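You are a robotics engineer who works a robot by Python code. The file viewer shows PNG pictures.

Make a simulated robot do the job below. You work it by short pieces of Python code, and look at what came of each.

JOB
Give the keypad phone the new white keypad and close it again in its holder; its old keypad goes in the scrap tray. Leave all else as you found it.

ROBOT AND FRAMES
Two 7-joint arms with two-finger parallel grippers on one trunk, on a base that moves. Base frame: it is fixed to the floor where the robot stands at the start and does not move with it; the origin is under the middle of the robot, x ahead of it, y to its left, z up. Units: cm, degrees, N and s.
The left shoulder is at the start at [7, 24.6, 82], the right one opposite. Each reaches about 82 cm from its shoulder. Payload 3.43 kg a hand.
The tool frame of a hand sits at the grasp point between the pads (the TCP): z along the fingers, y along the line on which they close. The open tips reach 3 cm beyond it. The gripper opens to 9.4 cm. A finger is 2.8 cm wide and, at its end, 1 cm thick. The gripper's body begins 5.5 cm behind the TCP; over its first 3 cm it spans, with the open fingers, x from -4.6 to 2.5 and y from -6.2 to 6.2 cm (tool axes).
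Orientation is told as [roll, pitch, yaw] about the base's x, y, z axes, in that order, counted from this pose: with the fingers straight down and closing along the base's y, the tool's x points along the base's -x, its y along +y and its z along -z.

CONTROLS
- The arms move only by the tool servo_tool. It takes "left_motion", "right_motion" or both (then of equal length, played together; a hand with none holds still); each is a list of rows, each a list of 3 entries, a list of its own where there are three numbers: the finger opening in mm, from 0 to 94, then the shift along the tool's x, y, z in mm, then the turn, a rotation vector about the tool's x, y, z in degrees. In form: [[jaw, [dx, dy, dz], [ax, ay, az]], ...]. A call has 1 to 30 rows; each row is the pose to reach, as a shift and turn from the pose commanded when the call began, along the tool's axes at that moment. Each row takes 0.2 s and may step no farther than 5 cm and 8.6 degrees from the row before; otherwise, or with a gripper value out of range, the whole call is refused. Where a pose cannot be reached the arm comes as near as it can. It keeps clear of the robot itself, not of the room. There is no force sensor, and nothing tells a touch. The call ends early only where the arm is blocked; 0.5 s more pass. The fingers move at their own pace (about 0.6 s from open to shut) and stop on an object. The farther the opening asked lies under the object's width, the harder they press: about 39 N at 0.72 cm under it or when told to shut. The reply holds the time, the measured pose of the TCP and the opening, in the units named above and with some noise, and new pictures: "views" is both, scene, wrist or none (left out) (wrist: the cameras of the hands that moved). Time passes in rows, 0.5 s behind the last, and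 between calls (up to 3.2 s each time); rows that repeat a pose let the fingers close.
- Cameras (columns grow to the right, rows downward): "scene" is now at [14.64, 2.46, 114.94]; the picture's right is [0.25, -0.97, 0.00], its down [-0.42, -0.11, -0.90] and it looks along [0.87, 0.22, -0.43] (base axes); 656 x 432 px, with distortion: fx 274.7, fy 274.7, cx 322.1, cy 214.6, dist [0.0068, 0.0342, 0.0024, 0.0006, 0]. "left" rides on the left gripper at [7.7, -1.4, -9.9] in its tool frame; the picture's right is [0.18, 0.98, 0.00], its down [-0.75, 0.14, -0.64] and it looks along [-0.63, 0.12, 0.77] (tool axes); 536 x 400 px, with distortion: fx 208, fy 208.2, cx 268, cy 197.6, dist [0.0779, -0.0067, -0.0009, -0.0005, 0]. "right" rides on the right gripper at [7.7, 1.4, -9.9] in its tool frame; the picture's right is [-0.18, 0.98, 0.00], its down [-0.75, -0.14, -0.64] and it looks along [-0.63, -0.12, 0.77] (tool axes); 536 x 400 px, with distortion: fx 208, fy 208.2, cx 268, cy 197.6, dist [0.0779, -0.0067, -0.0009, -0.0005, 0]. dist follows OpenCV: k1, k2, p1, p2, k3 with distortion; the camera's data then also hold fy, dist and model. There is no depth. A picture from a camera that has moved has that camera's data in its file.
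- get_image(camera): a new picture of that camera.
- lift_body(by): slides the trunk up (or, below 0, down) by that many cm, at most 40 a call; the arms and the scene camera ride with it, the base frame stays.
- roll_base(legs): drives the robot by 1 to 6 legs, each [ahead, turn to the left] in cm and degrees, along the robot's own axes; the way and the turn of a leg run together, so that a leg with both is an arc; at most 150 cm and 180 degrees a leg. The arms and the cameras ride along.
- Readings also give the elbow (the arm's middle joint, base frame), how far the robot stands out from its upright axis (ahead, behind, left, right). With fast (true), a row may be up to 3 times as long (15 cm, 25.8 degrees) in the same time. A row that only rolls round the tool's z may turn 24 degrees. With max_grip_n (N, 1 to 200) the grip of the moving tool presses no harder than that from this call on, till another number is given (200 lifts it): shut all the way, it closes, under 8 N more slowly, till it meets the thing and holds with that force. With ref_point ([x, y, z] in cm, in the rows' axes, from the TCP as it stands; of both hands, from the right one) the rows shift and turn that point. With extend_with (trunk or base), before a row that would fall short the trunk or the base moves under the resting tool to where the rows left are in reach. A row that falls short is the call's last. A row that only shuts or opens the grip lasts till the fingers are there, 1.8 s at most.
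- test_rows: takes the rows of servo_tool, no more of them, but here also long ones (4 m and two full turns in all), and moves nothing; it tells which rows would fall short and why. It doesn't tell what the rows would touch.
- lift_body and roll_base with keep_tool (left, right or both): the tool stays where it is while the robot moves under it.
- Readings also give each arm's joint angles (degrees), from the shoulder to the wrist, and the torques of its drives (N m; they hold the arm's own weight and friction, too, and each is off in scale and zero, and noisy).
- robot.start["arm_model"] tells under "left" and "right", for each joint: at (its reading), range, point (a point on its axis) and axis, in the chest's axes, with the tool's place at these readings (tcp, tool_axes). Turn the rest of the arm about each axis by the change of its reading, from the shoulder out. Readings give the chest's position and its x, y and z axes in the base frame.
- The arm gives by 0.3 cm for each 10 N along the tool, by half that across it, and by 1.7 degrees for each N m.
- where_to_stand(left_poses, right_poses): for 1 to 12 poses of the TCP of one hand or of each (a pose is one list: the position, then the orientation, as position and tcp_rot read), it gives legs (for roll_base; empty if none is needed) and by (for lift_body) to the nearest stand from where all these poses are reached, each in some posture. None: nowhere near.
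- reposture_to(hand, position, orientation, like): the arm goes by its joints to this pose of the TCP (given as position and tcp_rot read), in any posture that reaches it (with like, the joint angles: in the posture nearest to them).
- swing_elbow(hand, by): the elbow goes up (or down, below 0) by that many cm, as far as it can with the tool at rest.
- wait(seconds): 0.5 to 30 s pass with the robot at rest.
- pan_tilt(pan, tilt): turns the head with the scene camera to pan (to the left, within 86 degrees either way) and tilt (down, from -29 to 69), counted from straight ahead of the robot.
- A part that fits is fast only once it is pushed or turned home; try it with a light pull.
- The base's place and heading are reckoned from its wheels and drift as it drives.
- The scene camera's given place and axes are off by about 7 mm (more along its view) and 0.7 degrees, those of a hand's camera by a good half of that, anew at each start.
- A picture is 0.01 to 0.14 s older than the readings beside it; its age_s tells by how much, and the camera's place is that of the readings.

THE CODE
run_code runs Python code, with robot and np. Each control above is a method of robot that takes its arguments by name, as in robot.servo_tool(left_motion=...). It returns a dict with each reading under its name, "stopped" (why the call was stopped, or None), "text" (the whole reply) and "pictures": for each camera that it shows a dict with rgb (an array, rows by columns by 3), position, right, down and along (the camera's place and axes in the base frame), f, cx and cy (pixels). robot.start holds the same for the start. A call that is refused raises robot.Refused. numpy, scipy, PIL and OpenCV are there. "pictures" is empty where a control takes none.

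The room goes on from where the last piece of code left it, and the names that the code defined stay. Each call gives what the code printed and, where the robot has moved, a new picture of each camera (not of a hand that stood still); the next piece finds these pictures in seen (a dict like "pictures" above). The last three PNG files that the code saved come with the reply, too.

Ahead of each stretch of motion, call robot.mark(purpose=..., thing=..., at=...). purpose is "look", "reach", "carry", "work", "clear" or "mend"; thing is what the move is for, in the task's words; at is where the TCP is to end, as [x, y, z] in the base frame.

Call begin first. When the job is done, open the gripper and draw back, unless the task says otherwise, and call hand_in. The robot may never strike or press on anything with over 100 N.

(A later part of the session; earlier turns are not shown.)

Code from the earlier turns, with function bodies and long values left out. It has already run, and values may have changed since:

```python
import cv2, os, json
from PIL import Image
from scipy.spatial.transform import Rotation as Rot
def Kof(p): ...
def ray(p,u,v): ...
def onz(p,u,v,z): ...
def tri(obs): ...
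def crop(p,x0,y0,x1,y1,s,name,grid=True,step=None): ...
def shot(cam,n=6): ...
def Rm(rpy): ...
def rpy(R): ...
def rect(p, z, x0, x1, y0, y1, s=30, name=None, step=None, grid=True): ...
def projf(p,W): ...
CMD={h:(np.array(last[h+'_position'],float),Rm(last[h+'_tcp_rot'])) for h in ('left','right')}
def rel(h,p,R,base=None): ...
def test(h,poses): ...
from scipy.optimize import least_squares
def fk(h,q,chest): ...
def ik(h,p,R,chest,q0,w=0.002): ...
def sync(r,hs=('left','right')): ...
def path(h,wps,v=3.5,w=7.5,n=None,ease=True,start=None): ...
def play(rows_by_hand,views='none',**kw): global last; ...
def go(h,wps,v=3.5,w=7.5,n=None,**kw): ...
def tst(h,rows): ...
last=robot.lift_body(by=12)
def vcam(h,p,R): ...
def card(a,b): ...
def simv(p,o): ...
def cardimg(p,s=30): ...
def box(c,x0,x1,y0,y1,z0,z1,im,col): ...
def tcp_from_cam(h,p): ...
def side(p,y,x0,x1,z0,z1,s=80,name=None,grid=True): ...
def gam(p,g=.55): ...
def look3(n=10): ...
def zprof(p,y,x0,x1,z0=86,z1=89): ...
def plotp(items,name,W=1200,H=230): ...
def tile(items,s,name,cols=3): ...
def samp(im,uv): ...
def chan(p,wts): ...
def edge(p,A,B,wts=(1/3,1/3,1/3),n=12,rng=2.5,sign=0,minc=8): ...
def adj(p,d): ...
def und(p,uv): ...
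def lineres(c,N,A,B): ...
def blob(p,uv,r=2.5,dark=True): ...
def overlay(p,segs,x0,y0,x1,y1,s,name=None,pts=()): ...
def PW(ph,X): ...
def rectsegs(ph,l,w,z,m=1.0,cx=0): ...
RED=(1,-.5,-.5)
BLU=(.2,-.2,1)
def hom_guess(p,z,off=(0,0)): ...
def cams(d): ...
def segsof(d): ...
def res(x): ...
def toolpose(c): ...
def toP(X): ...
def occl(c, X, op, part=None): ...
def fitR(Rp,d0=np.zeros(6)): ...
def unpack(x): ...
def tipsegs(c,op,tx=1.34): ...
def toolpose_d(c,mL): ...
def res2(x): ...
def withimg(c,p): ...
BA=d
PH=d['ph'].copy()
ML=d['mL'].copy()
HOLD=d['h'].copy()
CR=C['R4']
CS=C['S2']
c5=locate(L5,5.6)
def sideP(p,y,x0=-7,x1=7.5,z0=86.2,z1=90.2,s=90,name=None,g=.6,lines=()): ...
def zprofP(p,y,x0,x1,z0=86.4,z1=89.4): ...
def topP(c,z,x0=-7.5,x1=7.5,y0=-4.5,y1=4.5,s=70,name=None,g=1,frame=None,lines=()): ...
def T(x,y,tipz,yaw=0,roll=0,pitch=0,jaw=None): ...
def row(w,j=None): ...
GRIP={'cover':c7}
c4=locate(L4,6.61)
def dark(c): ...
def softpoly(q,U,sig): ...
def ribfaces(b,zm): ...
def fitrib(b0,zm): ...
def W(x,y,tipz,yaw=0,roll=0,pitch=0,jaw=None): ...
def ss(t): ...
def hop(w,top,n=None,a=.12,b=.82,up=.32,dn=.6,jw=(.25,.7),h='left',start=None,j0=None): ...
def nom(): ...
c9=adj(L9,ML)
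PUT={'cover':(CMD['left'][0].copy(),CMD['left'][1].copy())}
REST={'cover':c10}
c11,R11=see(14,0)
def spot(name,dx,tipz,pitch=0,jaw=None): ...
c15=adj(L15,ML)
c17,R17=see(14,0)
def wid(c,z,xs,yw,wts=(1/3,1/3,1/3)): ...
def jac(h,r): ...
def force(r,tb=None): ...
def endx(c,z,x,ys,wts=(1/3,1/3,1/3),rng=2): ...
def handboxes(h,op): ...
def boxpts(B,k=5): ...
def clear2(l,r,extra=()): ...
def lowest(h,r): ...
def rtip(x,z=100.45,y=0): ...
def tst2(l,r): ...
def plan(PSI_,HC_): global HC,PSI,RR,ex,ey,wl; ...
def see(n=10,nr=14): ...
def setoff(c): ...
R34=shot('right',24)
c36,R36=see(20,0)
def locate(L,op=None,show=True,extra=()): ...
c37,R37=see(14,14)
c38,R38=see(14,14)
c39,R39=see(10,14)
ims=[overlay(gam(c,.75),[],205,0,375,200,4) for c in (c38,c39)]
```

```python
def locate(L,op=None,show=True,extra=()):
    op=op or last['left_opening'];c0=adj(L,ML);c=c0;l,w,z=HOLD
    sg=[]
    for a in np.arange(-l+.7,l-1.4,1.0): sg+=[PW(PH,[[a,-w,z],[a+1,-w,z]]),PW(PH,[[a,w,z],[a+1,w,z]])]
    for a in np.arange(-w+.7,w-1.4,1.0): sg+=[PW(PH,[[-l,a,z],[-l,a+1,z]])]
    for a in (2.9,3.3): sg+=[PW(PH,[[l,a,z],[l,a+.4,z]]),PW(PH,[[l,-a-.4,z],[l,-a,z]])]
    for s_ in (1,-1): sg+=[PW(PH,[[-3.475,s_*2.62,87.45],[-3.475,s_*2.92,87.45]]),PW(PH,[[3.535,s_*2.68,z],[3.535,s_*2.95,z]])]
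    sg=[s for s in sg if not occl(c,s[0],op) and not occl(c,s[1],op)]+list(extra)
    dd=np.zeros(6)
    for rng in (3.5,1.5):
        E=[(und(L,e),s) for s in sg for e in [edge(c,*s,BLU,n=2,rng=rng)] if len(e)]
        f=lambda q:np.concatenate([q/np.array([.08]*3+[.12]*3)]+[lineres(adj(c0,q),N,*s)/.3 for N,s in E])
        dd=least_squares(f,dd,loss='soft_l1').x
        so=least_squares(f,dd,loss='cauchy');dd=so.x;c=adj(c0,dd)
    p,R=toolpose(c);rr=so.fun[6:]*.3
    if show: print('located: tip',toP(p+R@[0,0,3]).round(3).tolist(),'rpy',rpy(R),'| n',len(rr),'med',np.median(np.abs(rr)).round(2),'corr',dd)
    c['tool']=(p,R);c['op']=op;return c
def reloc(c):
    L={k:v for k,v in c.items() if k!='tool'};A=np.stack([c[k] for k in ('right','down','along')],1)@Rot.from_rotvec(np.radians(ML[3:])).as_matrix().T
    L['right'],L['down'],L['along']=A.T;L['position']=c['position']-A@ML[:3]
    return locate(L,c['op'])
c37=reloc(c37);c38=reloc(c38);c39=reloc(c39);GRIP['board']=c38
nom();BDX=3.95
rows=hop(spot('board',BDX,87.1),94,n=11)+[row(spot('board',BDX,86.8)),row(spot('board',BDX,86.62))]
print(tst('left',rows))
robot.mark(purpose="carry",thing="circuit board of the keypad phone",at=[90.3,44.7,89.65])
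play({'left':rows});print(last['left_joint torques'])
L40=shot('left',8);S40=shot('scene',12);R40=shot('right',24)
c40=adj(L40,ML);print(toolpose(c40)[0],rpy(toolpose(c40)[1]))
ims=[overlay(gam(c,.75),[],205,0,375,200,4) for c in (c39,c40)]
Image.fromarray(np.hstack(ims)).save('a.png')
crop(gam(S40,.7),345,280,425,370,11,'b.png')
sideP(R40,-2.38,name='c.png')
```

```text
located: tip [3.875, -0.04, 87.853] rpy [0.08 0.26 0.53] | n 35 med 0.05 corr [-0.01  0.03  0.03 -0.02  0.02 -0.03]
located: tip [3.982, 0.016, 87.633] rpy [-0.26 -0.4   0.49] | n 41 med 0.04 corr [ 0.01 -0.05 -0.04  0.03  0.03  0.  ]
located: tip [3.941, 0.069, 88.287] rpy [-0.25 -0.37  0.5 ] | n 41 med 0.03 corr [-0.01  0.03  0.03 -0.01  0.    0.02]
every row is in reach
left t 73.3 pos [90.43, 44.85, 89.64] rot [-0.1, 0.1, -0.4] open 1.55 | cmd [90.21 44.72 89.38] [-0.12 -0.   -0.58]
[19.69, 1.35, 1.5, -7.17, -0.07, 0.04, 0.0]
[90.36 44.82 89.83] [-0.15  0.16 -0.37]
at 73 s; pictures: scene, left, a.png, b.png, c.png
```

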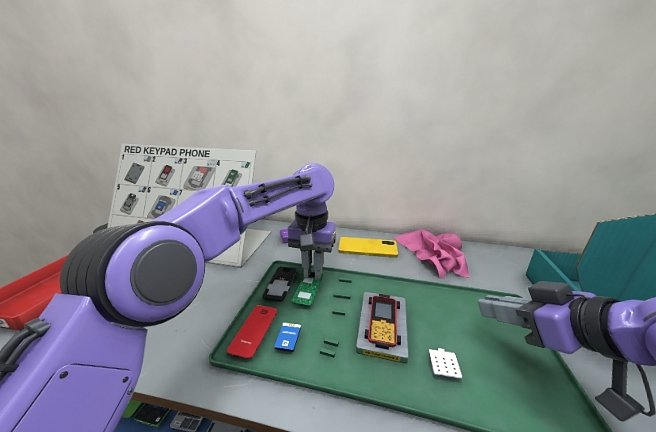

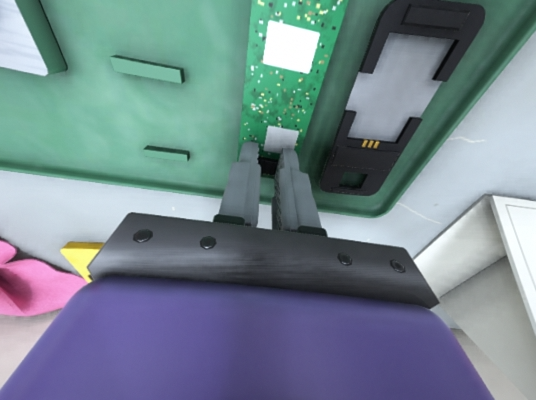

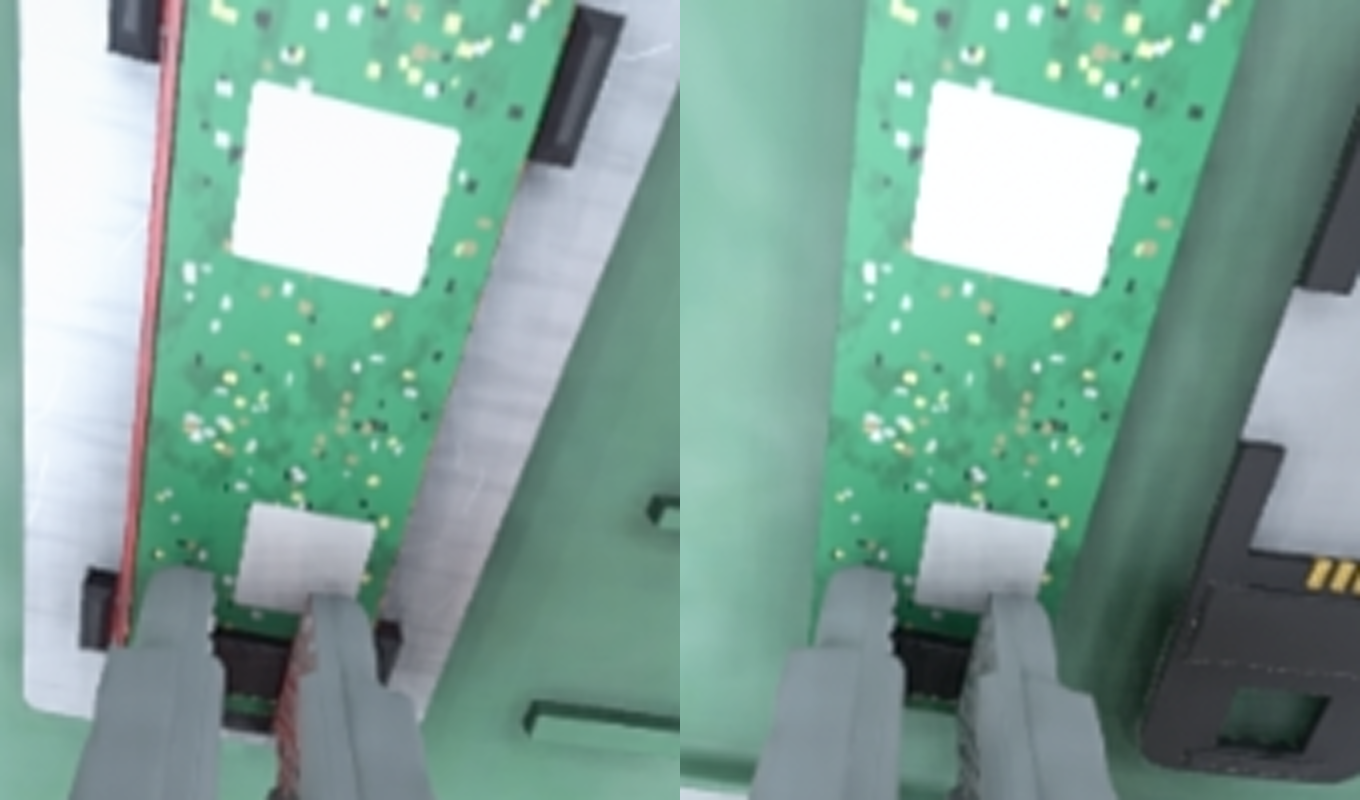

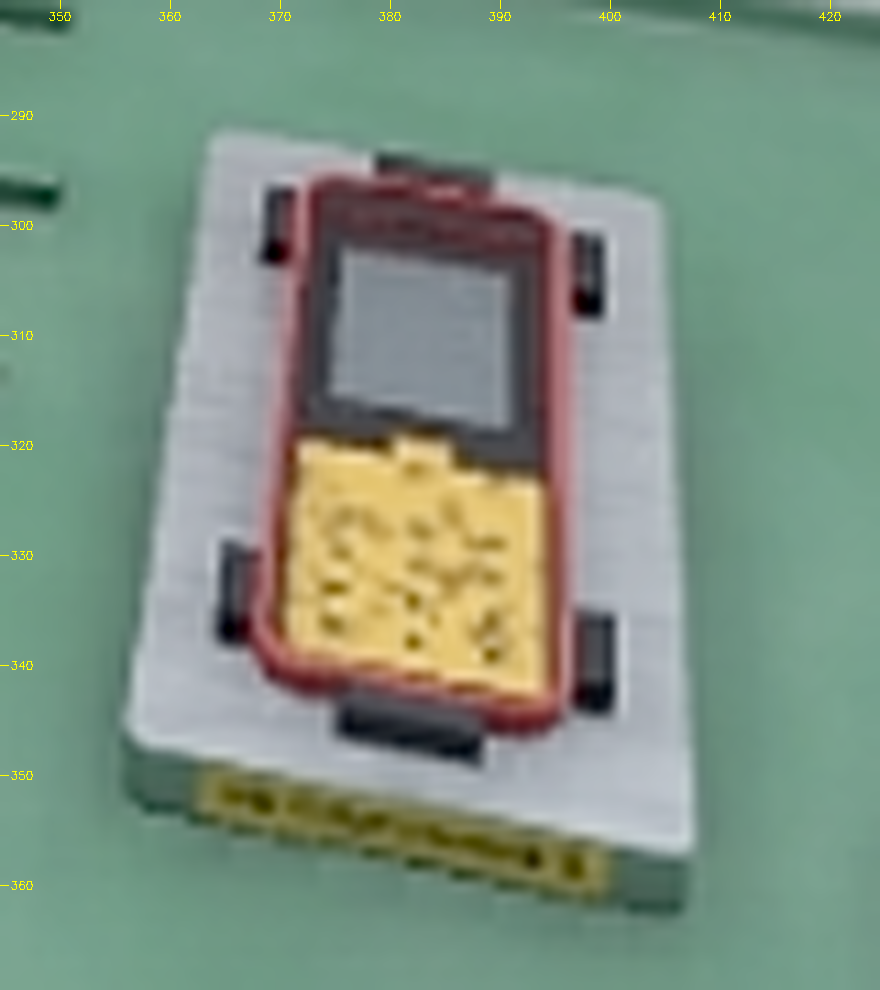

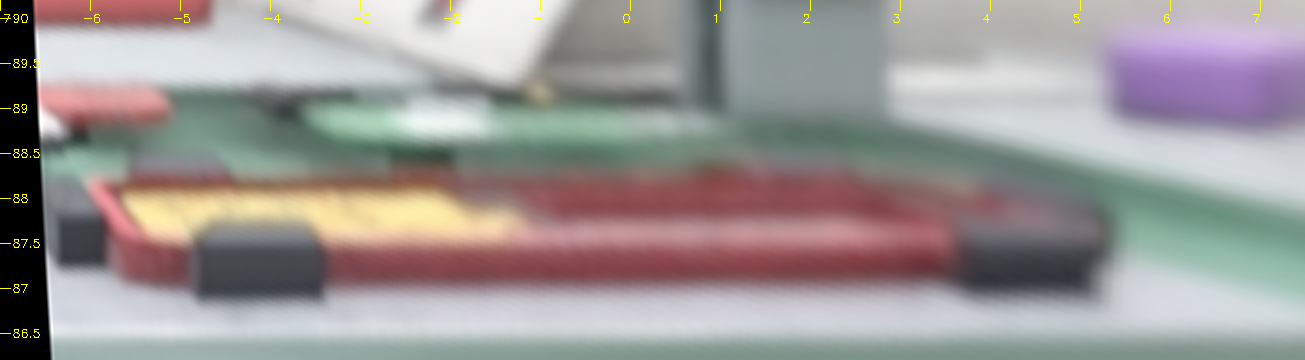

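```python
robot.mark(purpose="clear",thing="circuit board of the keypad phone",at=[90.3,44.7,89.7])
p_,R_=CMD['left'];PUT['board']=(p_+[0,0,.08],R_.copy())
play({'left':[(p_+[0,0,.08],R_,23)]})
L41=shot('left',10);c41=adj(L41,ML);REST['board']=c41;print(toolpose(c41)[0])
robot.mark(purpose="reach",thing="old keypad",at=[81.0,28.35,92])
play({'left':hop(T(.5,.02,89.2,jaw=22),93.6,n=11,dn=.62)})
c42,R42=see(20,0)
ims=[overlay(gam(c,.75),[],205,0,375,200,4) for c in (c40,c41)]
Image.fromarray(np.hstack(ims)).save('a.png')
topP(c42,87.4,name='b.png',g=.75,s=95,x0=-6.8,x1=6.5,y0=-3.6,y1=3.6)
crop(gam(c42,.75),225,35,330,205,8,'c.png')
```

```text
left t 73.8 pos [90.41, 44.79, 89.5] rot [-0.1, 0.1, -0.4] open 2.35 | cmd [90.21 44.72 89.46] [-0.12 -0.   -0.58]
[90.44 44.82 89.52]
left t 76.7 pos [81.01, 28.46, 92.06] rot [-0.1, -0.1, 1.0] open 2.35 | cmd [80.92 28.42 91.96] [-0.12  0.    0.87]
located: tip [0.574, -0.017, 89.263] rpy [-0.04  0.07  0.86] | n 46 med 0.05 corr [-0.02 -0.02  0.01  0.01 -0.05  0.02]
at 77 s; pictures: scene, left, a.png, b.png, c.png
```

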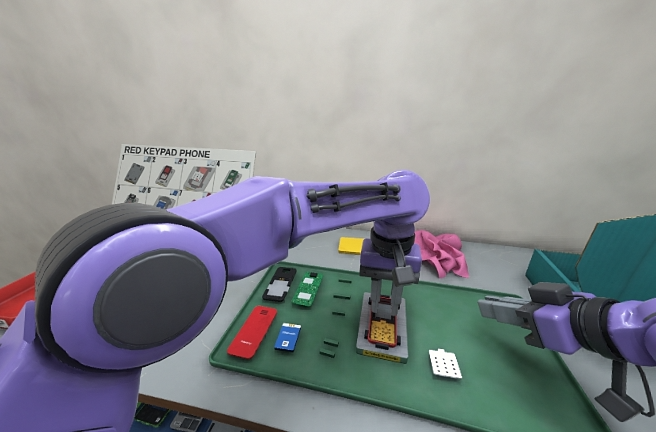

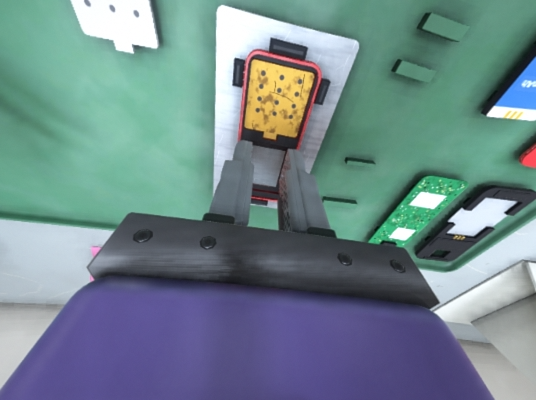

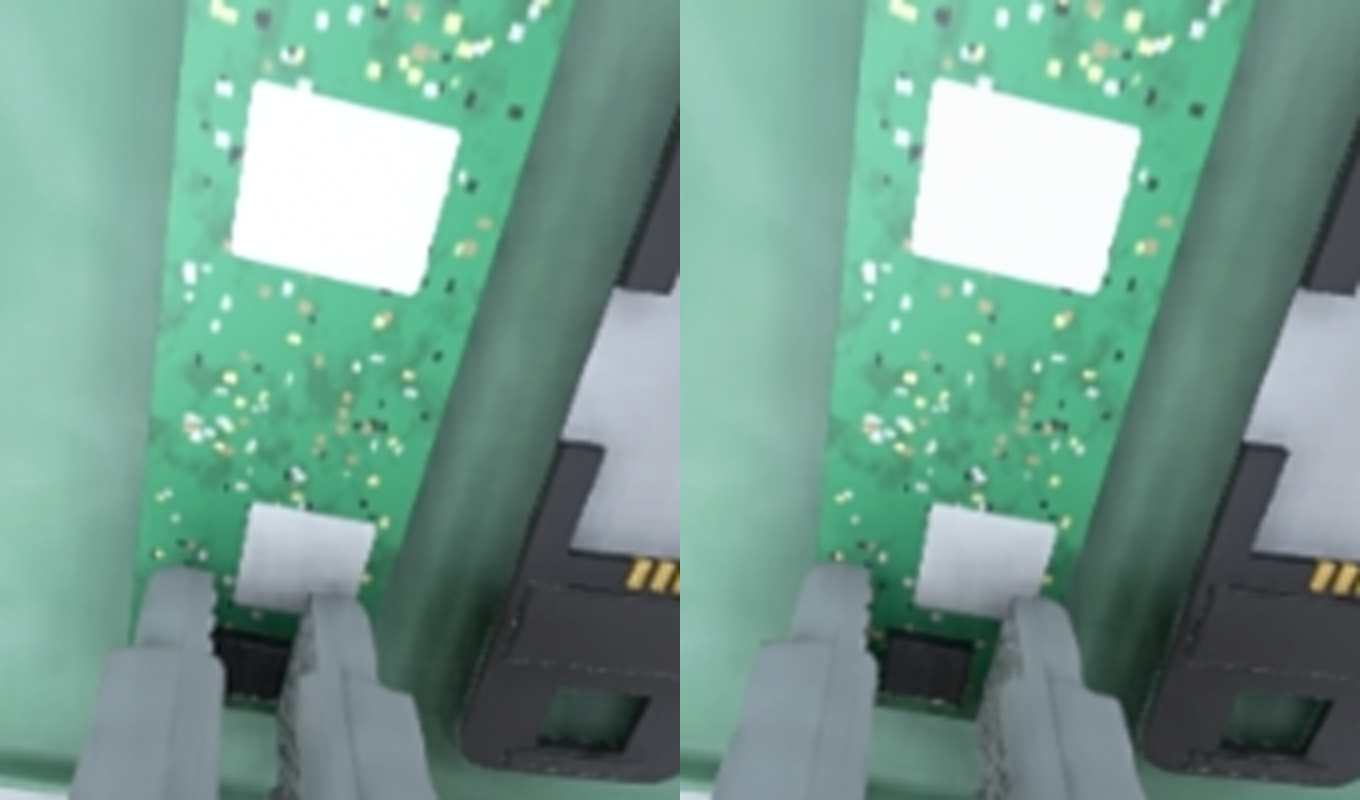

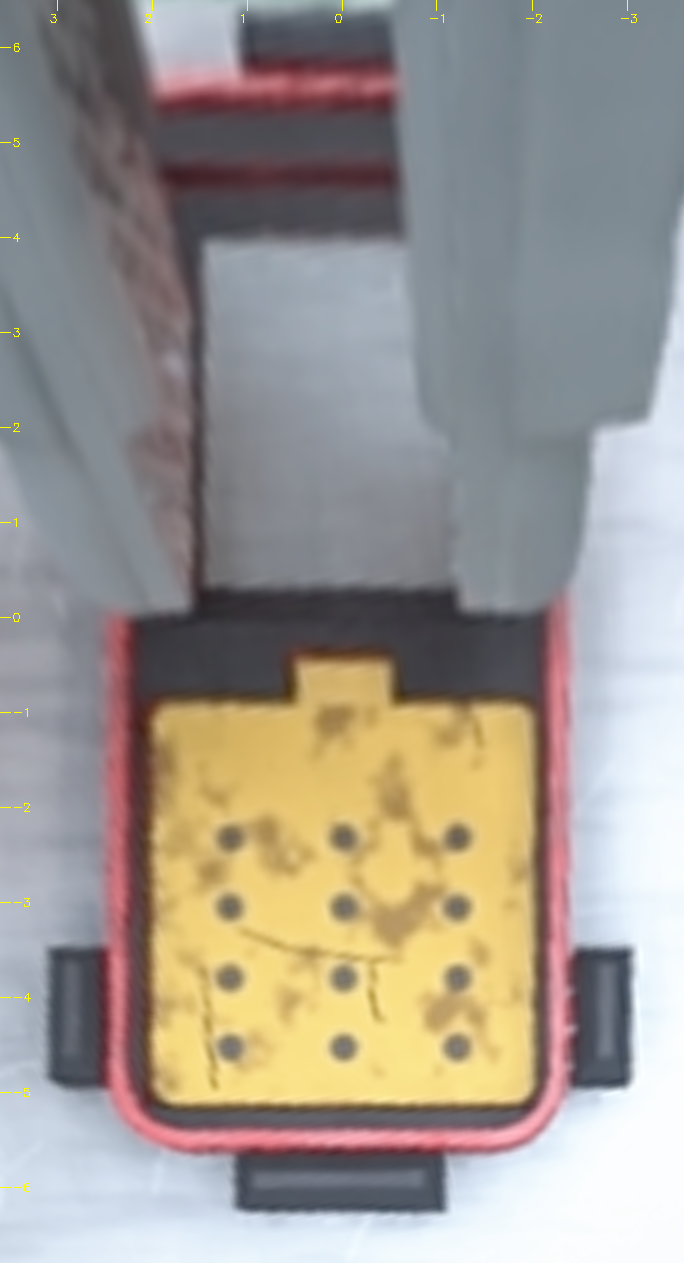

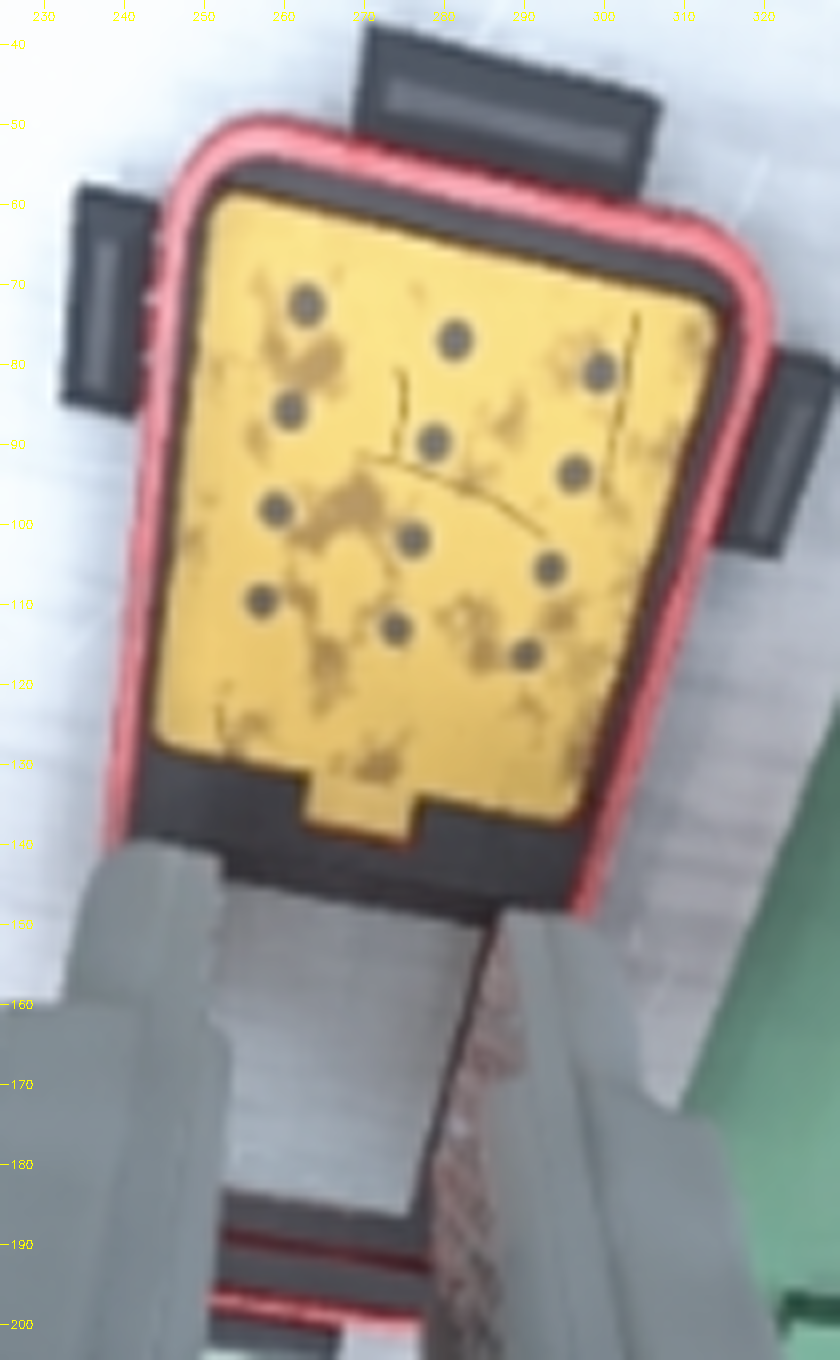

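```python
L42=shot('left',50);c42b=withimg(c42,L42)
def stretch(c,lo,hi):
    q=withimg(c,c);q['rgb']=np.clip((c['rgb'].astype(float)-lo)/(hi-lo)*255,0,255).astype(np.uint8);return q
topP(stretch(c42b,20,120),87.4,name='a.png',s=190,x0=-3,x1=1.5,y0=-3,y1=3)
S42=shot('scene',30);R42=shot('right',40)
ims=[topP(stretch(withimg(CS,S40),15,130),87.4,s=90,x0=-6.5,x1=6.5,y0=-3.3,y1=3.3),topP(stretch(withimg(CS,S42),15,130),87.4,s=90,x0=-6.5,x1=6.5,y0=-3.3,y1=3.3)]
Image.fromarray(np.hstack(ims)).save('b.png')
ims=[sideP(R,0,x0=-6.5,x1=2,z0=86.4,z1=88.4,s=160,g=.6) for R in (R40,R42)]
Image.fromarray(np.vstack(ims)).save('c.png')
dots=[(x_,y_) for x_ in (-2.32,-3.06,-3.8,-4.53) for y_ in (1.17,-.02,-1.21)]
D42=np.array([blob(c42b,projf(c42b,PW(PH,[a,b,87.4]))[0],3.5) for a,b in dots])
X=np.array([toP(onz(c42b,*q,87.4)) for q in D42]);print(X[:,:2].round(3).tolist())
Xn=np.array([BA['X']['dot%d'%i] for i in range(12)]);print(np.linalg.norm(Xn[0::3]-Xn[2::3],axis=1),np.linalg.norm(Xn[:3]-Xn[9:],axis=1))
print(np.linalg.norm(X[0::3]-X[2::3],axis=1),np.linalg.norm(X[:3]-X[9:],axis=1))
```

```text
[[-2.326, 1.169], [-2.323, -0.02], [-2.326, -1.212], [-3.053, 1.181], [-3.058, -0.031], [-3.056, -1.209], [-3.799, 1.182], [-3.799, -0.019], [-3.809, -1.218], [-4.533, 1.175], [-4.53, -0.018], [-4.528, -1.214]]
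[2.36 2.37 2.39 2.38] [2.21 2.2  2.2 ]
[2.38 2.39 2.4  2.39] [2.21 2.21 2.2 ]
at 77 s; pictures: a.png, b.png, c.png
```

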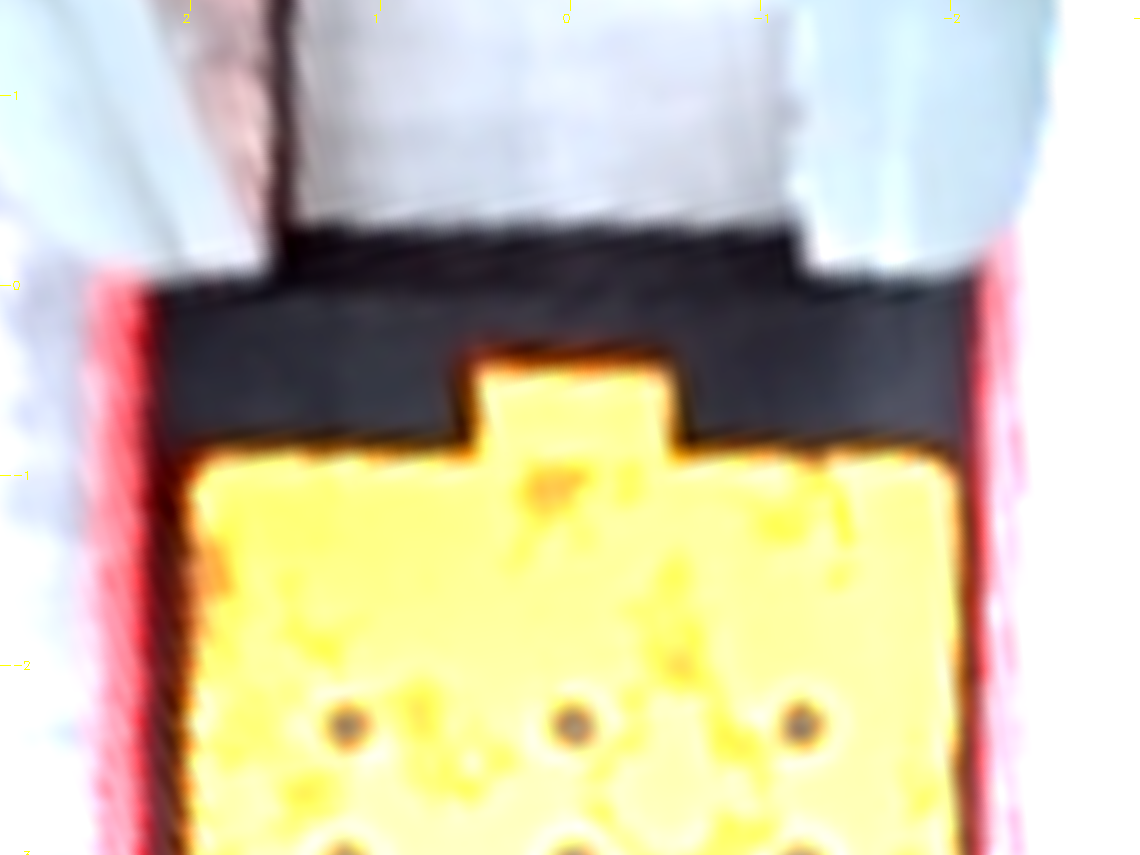

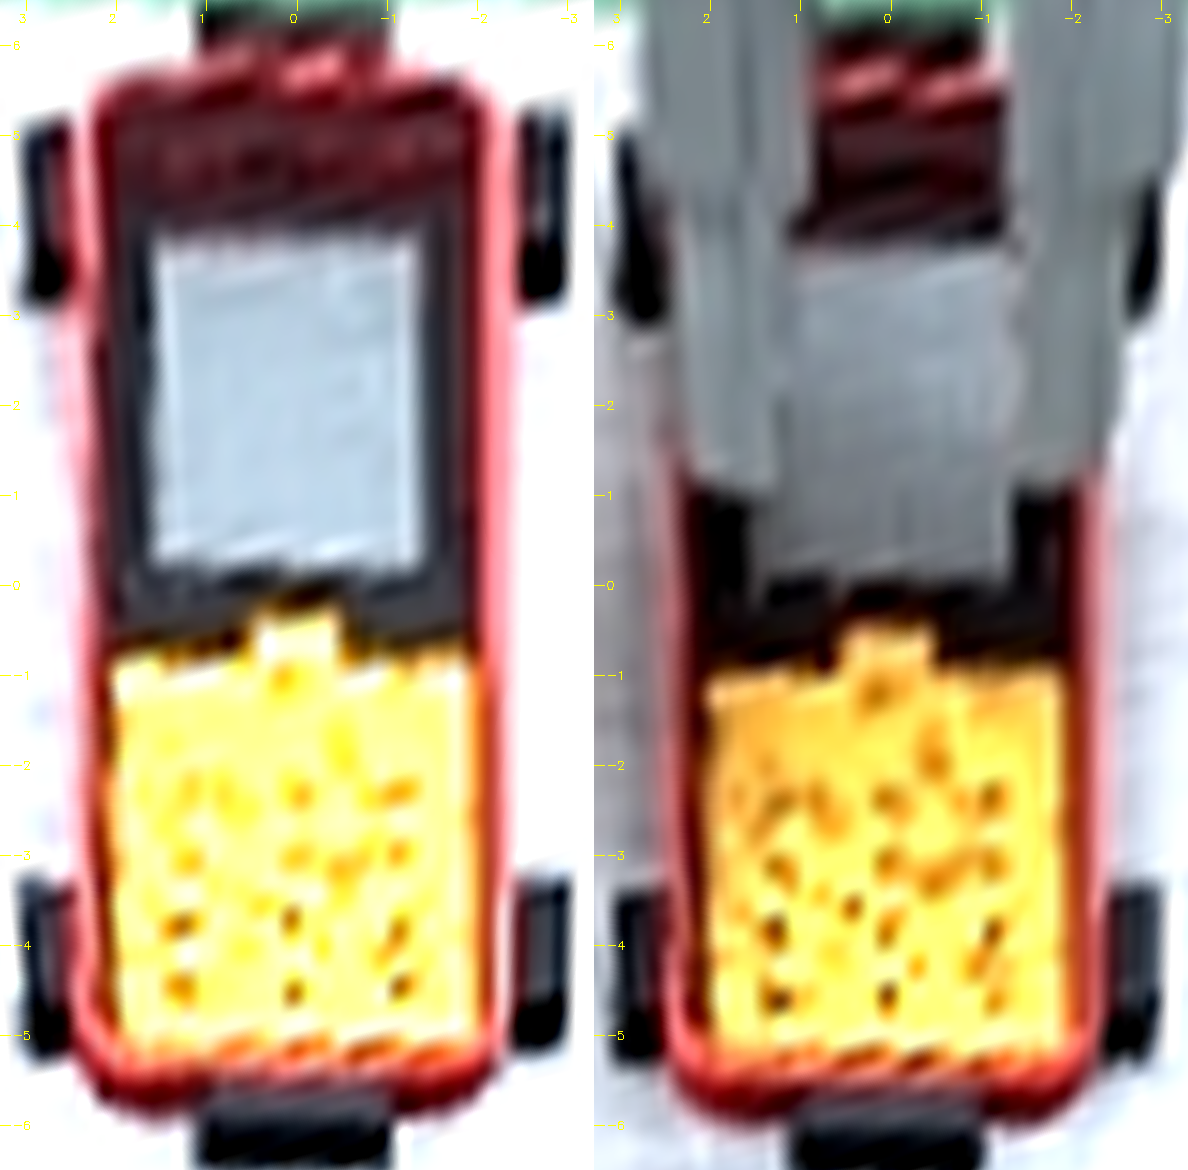

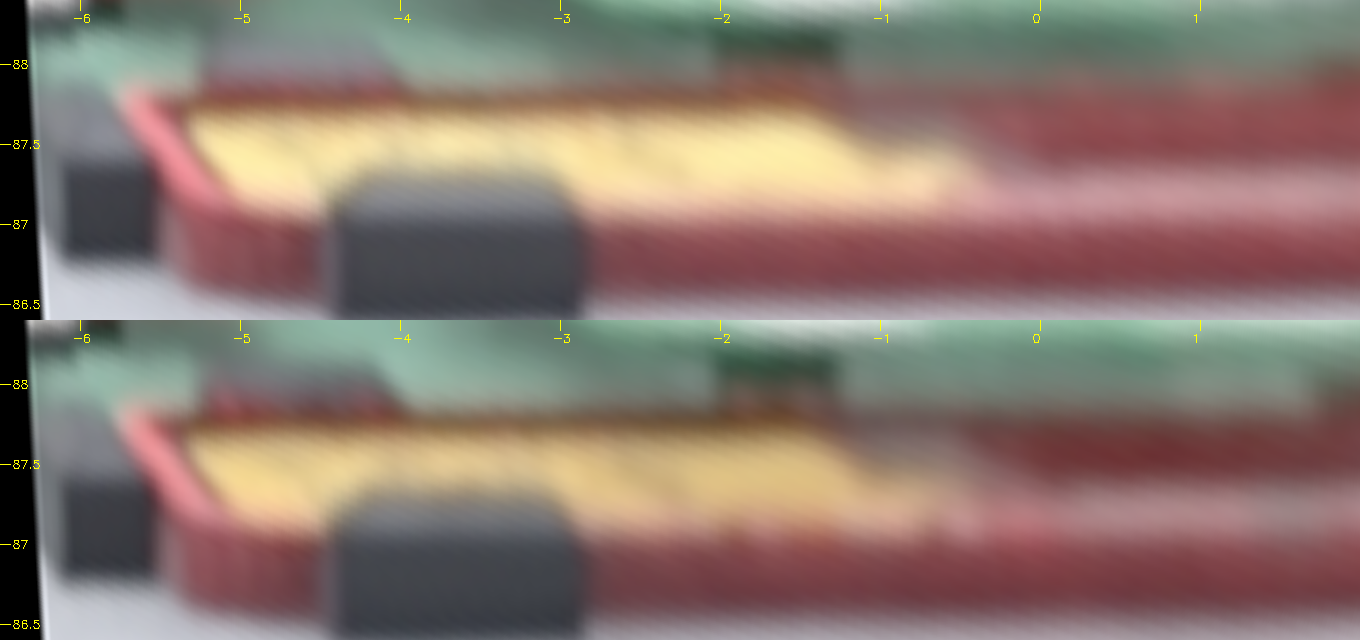

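```python
plotp([('y=2.1 '+str(xx),*zprofP(R42,2.1,*xx,z0=86.6,z1=88.2)) for xx in [(-2.6,-1.4),(-.7,-.2),(.5,1.2)]],'a.png')
print(np.linalg.norm(Xn[0]-Xn[2]))
# new keypad frame
kx=(Xn[:3].mean(0)-Xn[9:].mean(0));KY=np.degrees(np.arctan2(kx[1],kx[0]));KC=Xn.mean(0);print(KC,KY)
def KW(X):
    a=np.radians(KY);X=np.array(X,float);x=X[...,0]+3.43
    return np.stack([KC[0]+x*np.cos(a)-X[...,1]*np.sin(a),KC[1]+x*np.sin(a)+X[...,1]*np.cos(a),X[...,2]],-1)
def sideF(c,fr,y,x0,x1,z0,z1,s,g=1.):
    xs=x0+(np.arange(int((x1-x0)*s))+.5)/s; zs=z1-(np.arange(int((z1-z0)*s))+.5)/s;X,Zz=np.meshgrid(xs,zs)
    uv=projf(c,fr(np.stack([X.ravel(),np.full(X.size,y),Zz.ravel()],1))).reshape(X.shape+(2,)).astype(np.float32)
    im=cv2.remap((255*(c['rgb']/255.)**g).astype(np.uint8),uv[...,0],uv[...,1],cv2.INTER_CUBIC)
    for z in np.arange(np.ceil(z0*5)/5,z1,.2):
        Yp=int((z1-z)*s); cv2.line(im,(0,Yp),(10,Yp),(255,0,0),1); cv2.putText(im,'%.1f'%z,(12,Yp+4),0,0.4,(255,0,0),1)
    for xx in np.arange(np.ceil(x0),x1,1):
        Xp=int((xx-x0)*s); cv2.line(im,(Xp,0),(Xp,10),(255,0,0),1); cv2.putText(im,'%g'%xx,(Xp-8,22),0,0.4,(255,0,0),1)
    return im
a=sideF(withimg(CR,R42),KW,-2.0,-5.5,1,85.2,88.2,170);b=sideF(c15,KW,2.0,-5.5,1,85.2,87.2,170) 
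c_=sideF(c9,KW,2.0,-5.5,1,85.2,87.2,170)
Image.fromarray(a).save('b.png')
ims=[topP(c,KC[2],x0=-6,x1=.5,y0=-3,y1=3,s=100,frame=KW) for c in (c4,c11)]
Image.fromarray(np.hstack(ims)).save('c.png')
```

```text
2.3639729105656295
[73.99 18.49 86.75] 4.610109576290668
at 77 s; pictures: a.png, b.png, c.png
```

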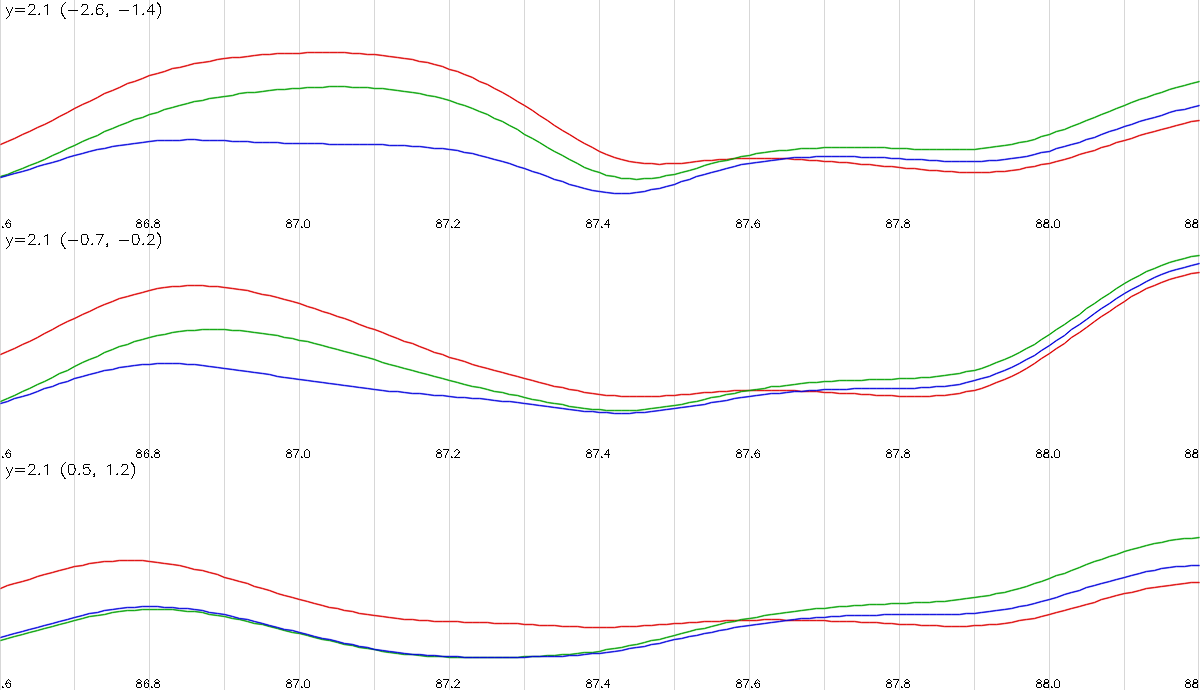

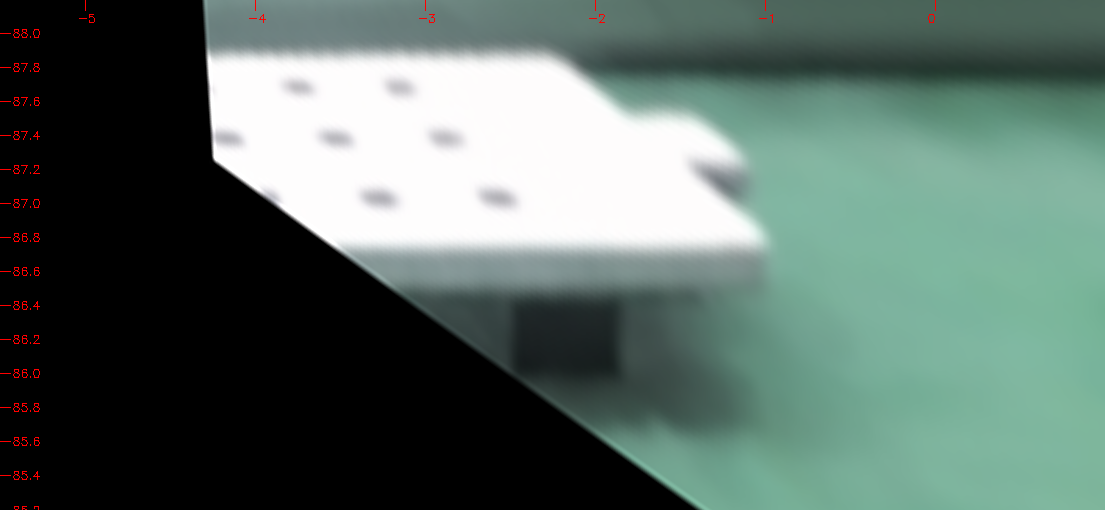

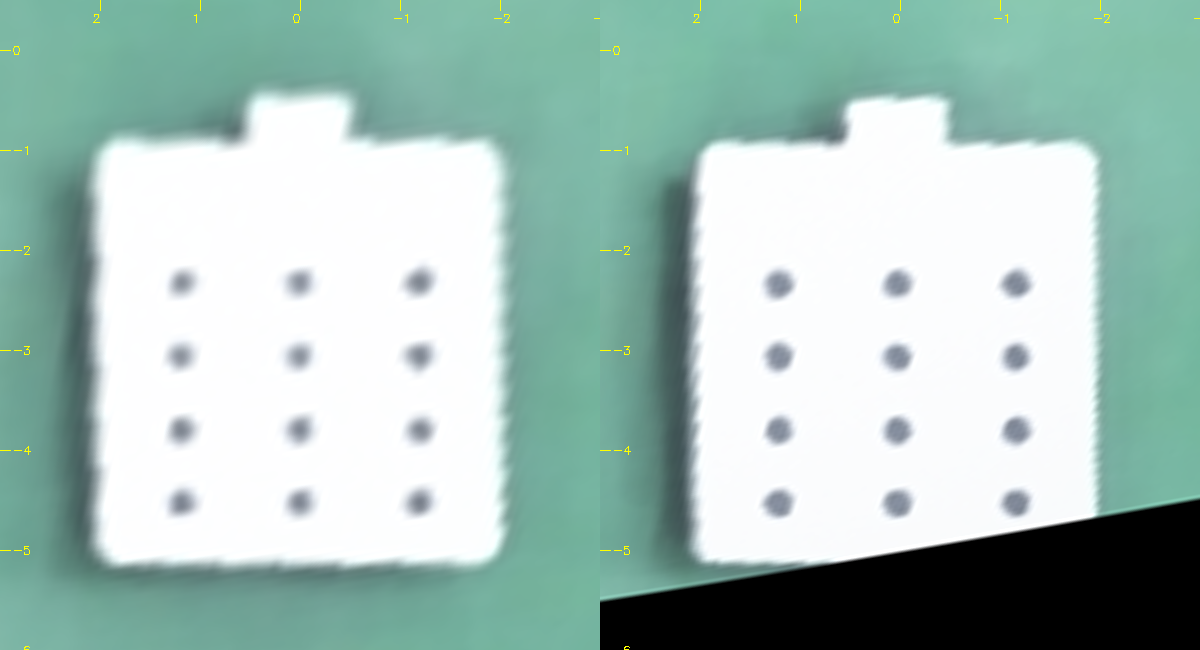

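```python
KP0=c42b
print('shell y',wid(c42b,87.45,(-3.2,-.5),2.41,RED),'near end',endx(c42b,87.5,-5.62,(-1.7,-1.2),RED),endx(c42b,87.5,-5.62,(1.2,1.7),RED))
setoff(c42)
robot.mark(purpose="reach",thing="front shell of the keypad phone",at=[82.45,28.35,90.15])
play({'left':[row(T(x,-.01,z),j) for x,z,j in ((.9,89.2,40),(1.5,88.9,55),(1.85,88.4,55),(1.9,87.9,55),(1.9,87.5,55),(1.9,87.2,55))]})
c43,_=see(10,0);setoff(c43)
w=T(1.92,-.01,87.2)
play({'left':[row(w,55),row(w,0)]},max_grip_n=25)
c44,R44=see(10,10);GRIP['shell']=c44
topP(c44,87.4,name='b.png',g=.75,s=80,x0=-6.8,x1=6.5,y0=-4.3,y1=4.3)
sideP(R44,-2.38,name='a.png')
```

```text
shell y [-2.39  2.46] near end -5.633 -5.635
left t 78.3 pos [82.17, 28.48, 90.07] rot [-0.2, 0.1, 0.5] open 5.53 | cmd [82.24 28.43 89.9 ] [-0.08 -0.07  0.65]
located: tip [1.821, 0.047, 87.162] rpy [-0.22  0.2   0.41] | n 31 med 0.04 corr [-0.   -0.01  0.07  0.15  0.01 -0.02]
left t 79.2 pos [82.45, 28.44, 90.03] rot [-0.1, -0.4, 0.9] open 4.75 | cmd [82.33 28.37 89.93] [ 0.14 -0.27  0.89]
located: tip [1.934, 0.026, 87.196] rpy [-0.02 -0.25  0.83] | n 28 med 0.03 corr [ 0.1   0.    0.   -0.   -0.01  0.07]
at 79 s; pictures: scene, left, b.png, a.png
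```

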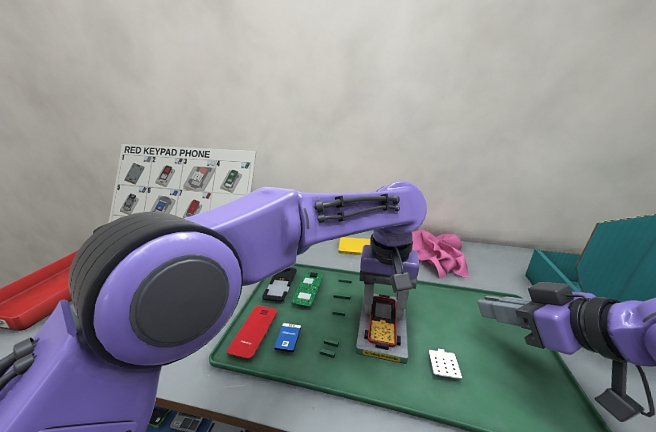

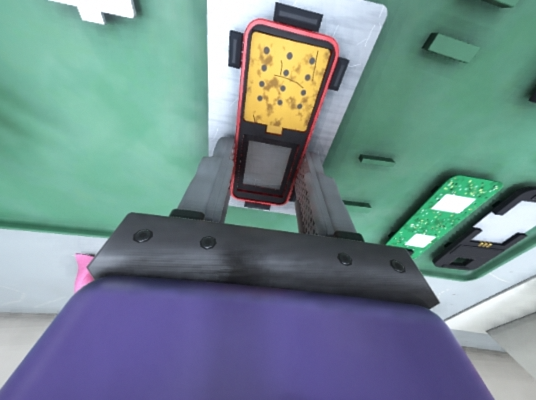

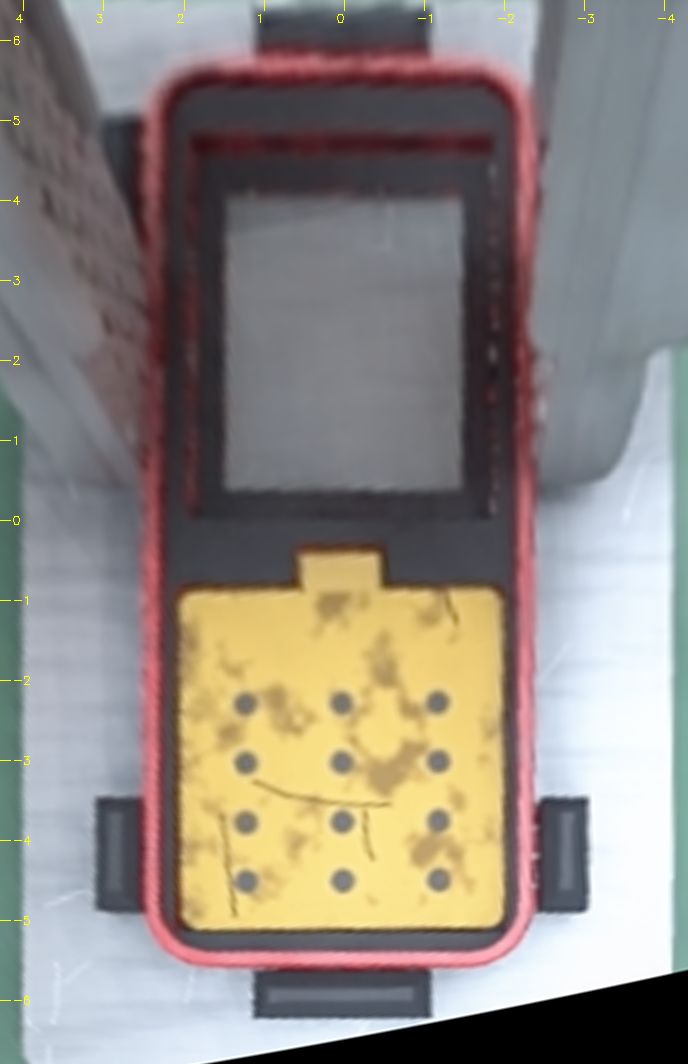

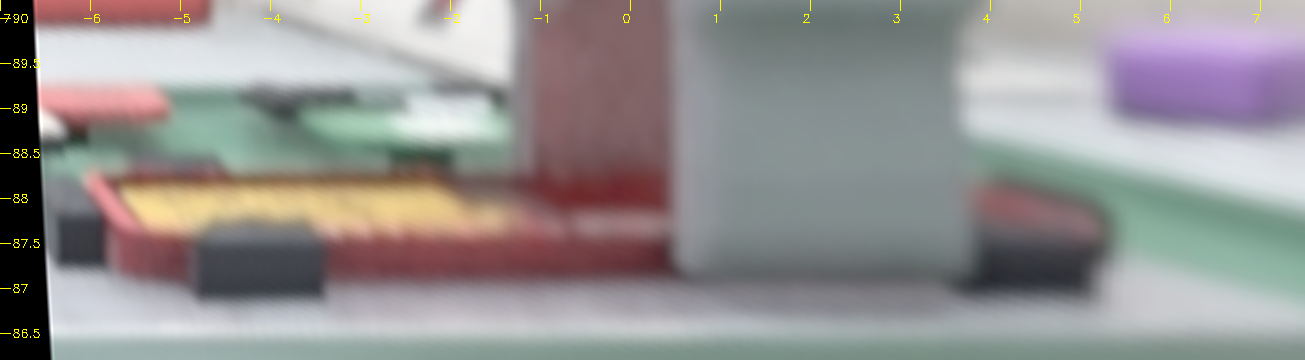

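```python
setoff(c44)
robot.mark(purpose="carry",thing="front shell of the keypad phone",at=[78.75,28.3,90.2])
kw=dict(roll=-.02,pitch=-.25,yaw=.05)
play({'left':[row(T(x,.01,z,**kw)) for x,z in ((1.93,87.6),(1.9,88.15),(1.4,88.45),(.1,88.5),(-1.2,88.5),(-1.75,88.4),(-1.77,88.2))]})
c45,R45=see(10,12)
topP(c45,88.4,name='b.png',g=.75,s=80,x0=-10.3,x1=4,y0=-4.3,y1=4.3)
sideP(R45,-2.38,name='a.png')
```

```text
left t 81.1 pos [78.65, 28.32, 91.11] rot [-0.1, -0.4, 0.9] open 4.73 | cmd [78.63 28.31 90.94] [ 0.14 -0.27  0.75]
located: tip [-1.824, -0.016, 88.225] rpy [-0.02 -0.28  0.84] | n 25 med 0.08 corr [-0.07 -0.01  0.04 -0.   -0.04  0.02]
at 81 s; pictures: scene, left, b.png, a.png
```

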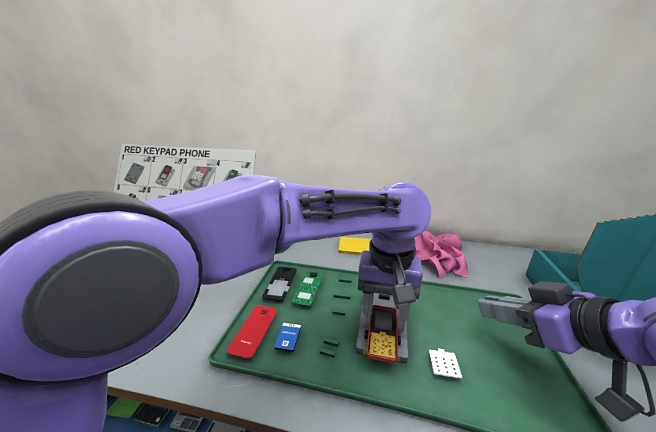

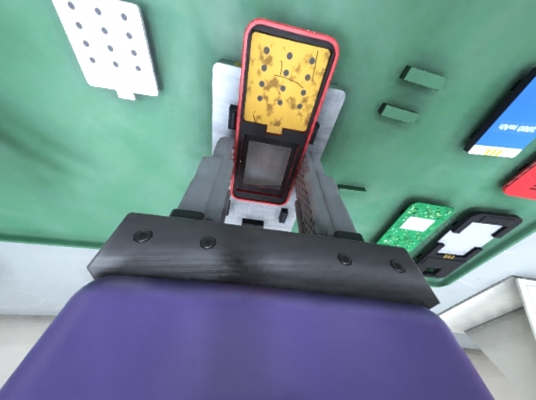

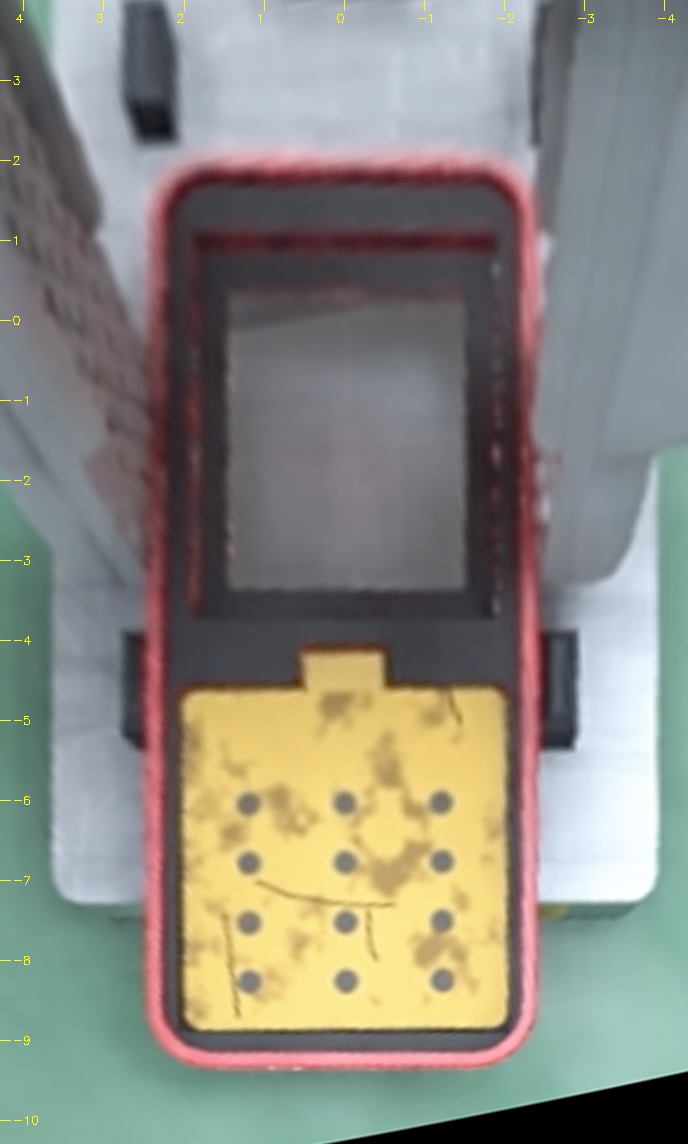

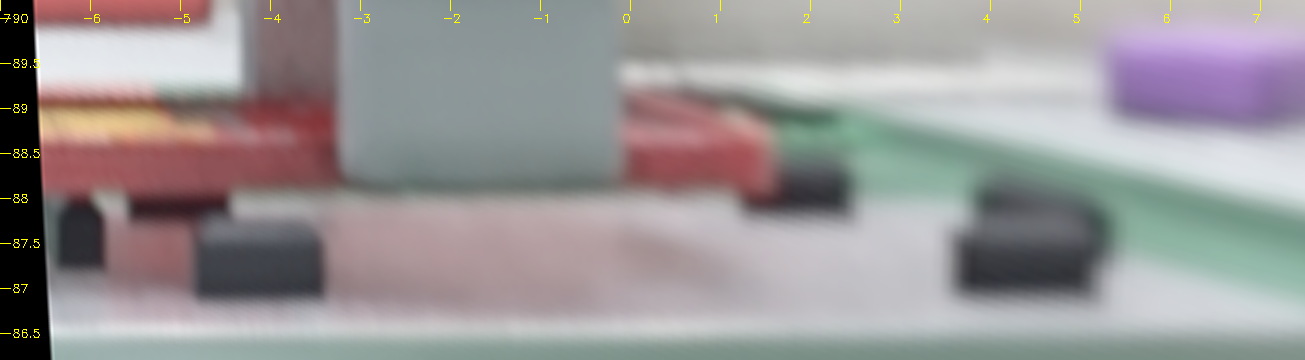

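```python
setoff(c45)
robot.mark(purpose="work",thing="old keypad, pushed up out of the shell",at=[78.7,28.3,90.1])
kw=dict(roll=-.02,pitch=-.25,yaw=.1)
play({'left':[row(T(-1.8,0,z,**kw)) for z in (88.0,87.8,87.6,87.4,87.2,87.05)]})
print(last['left_joint torques'],force(last))
c46,R46=see(12,14)
topP(c46,87.4,name='b.png',g=.75,s=80,x0=-10.3,x1=4,y0=-4.3,y1=4.3)
sideP(R46,-2.38,name='a.png')
S46=shot('scene',8);crop(S46,345,300,425,385,10,'c.png')
```

```text
left t 82.6 pos [78.84, 28.57, 89.95] rot [-0.1, -0.4, 0.9] open 4.73 | cmd [78.65 28.32 89.76] [ 0.14 -0.24  0.66]
[13.87, 6.0, 0.47, -7.05, -0.12, -0.45, 0.08] [-1.84  1.31 -3.03]
located: tip [-1.749, 0.03, 87.127] rpy [-0.05 -0.34  0.79] | n 22 med 0.03 corr [ 0.02 -0.05  0.06  0.01 -0.03  0.08]
at 83 s; pictures: scene, left, b.png, a.png, c.png
```

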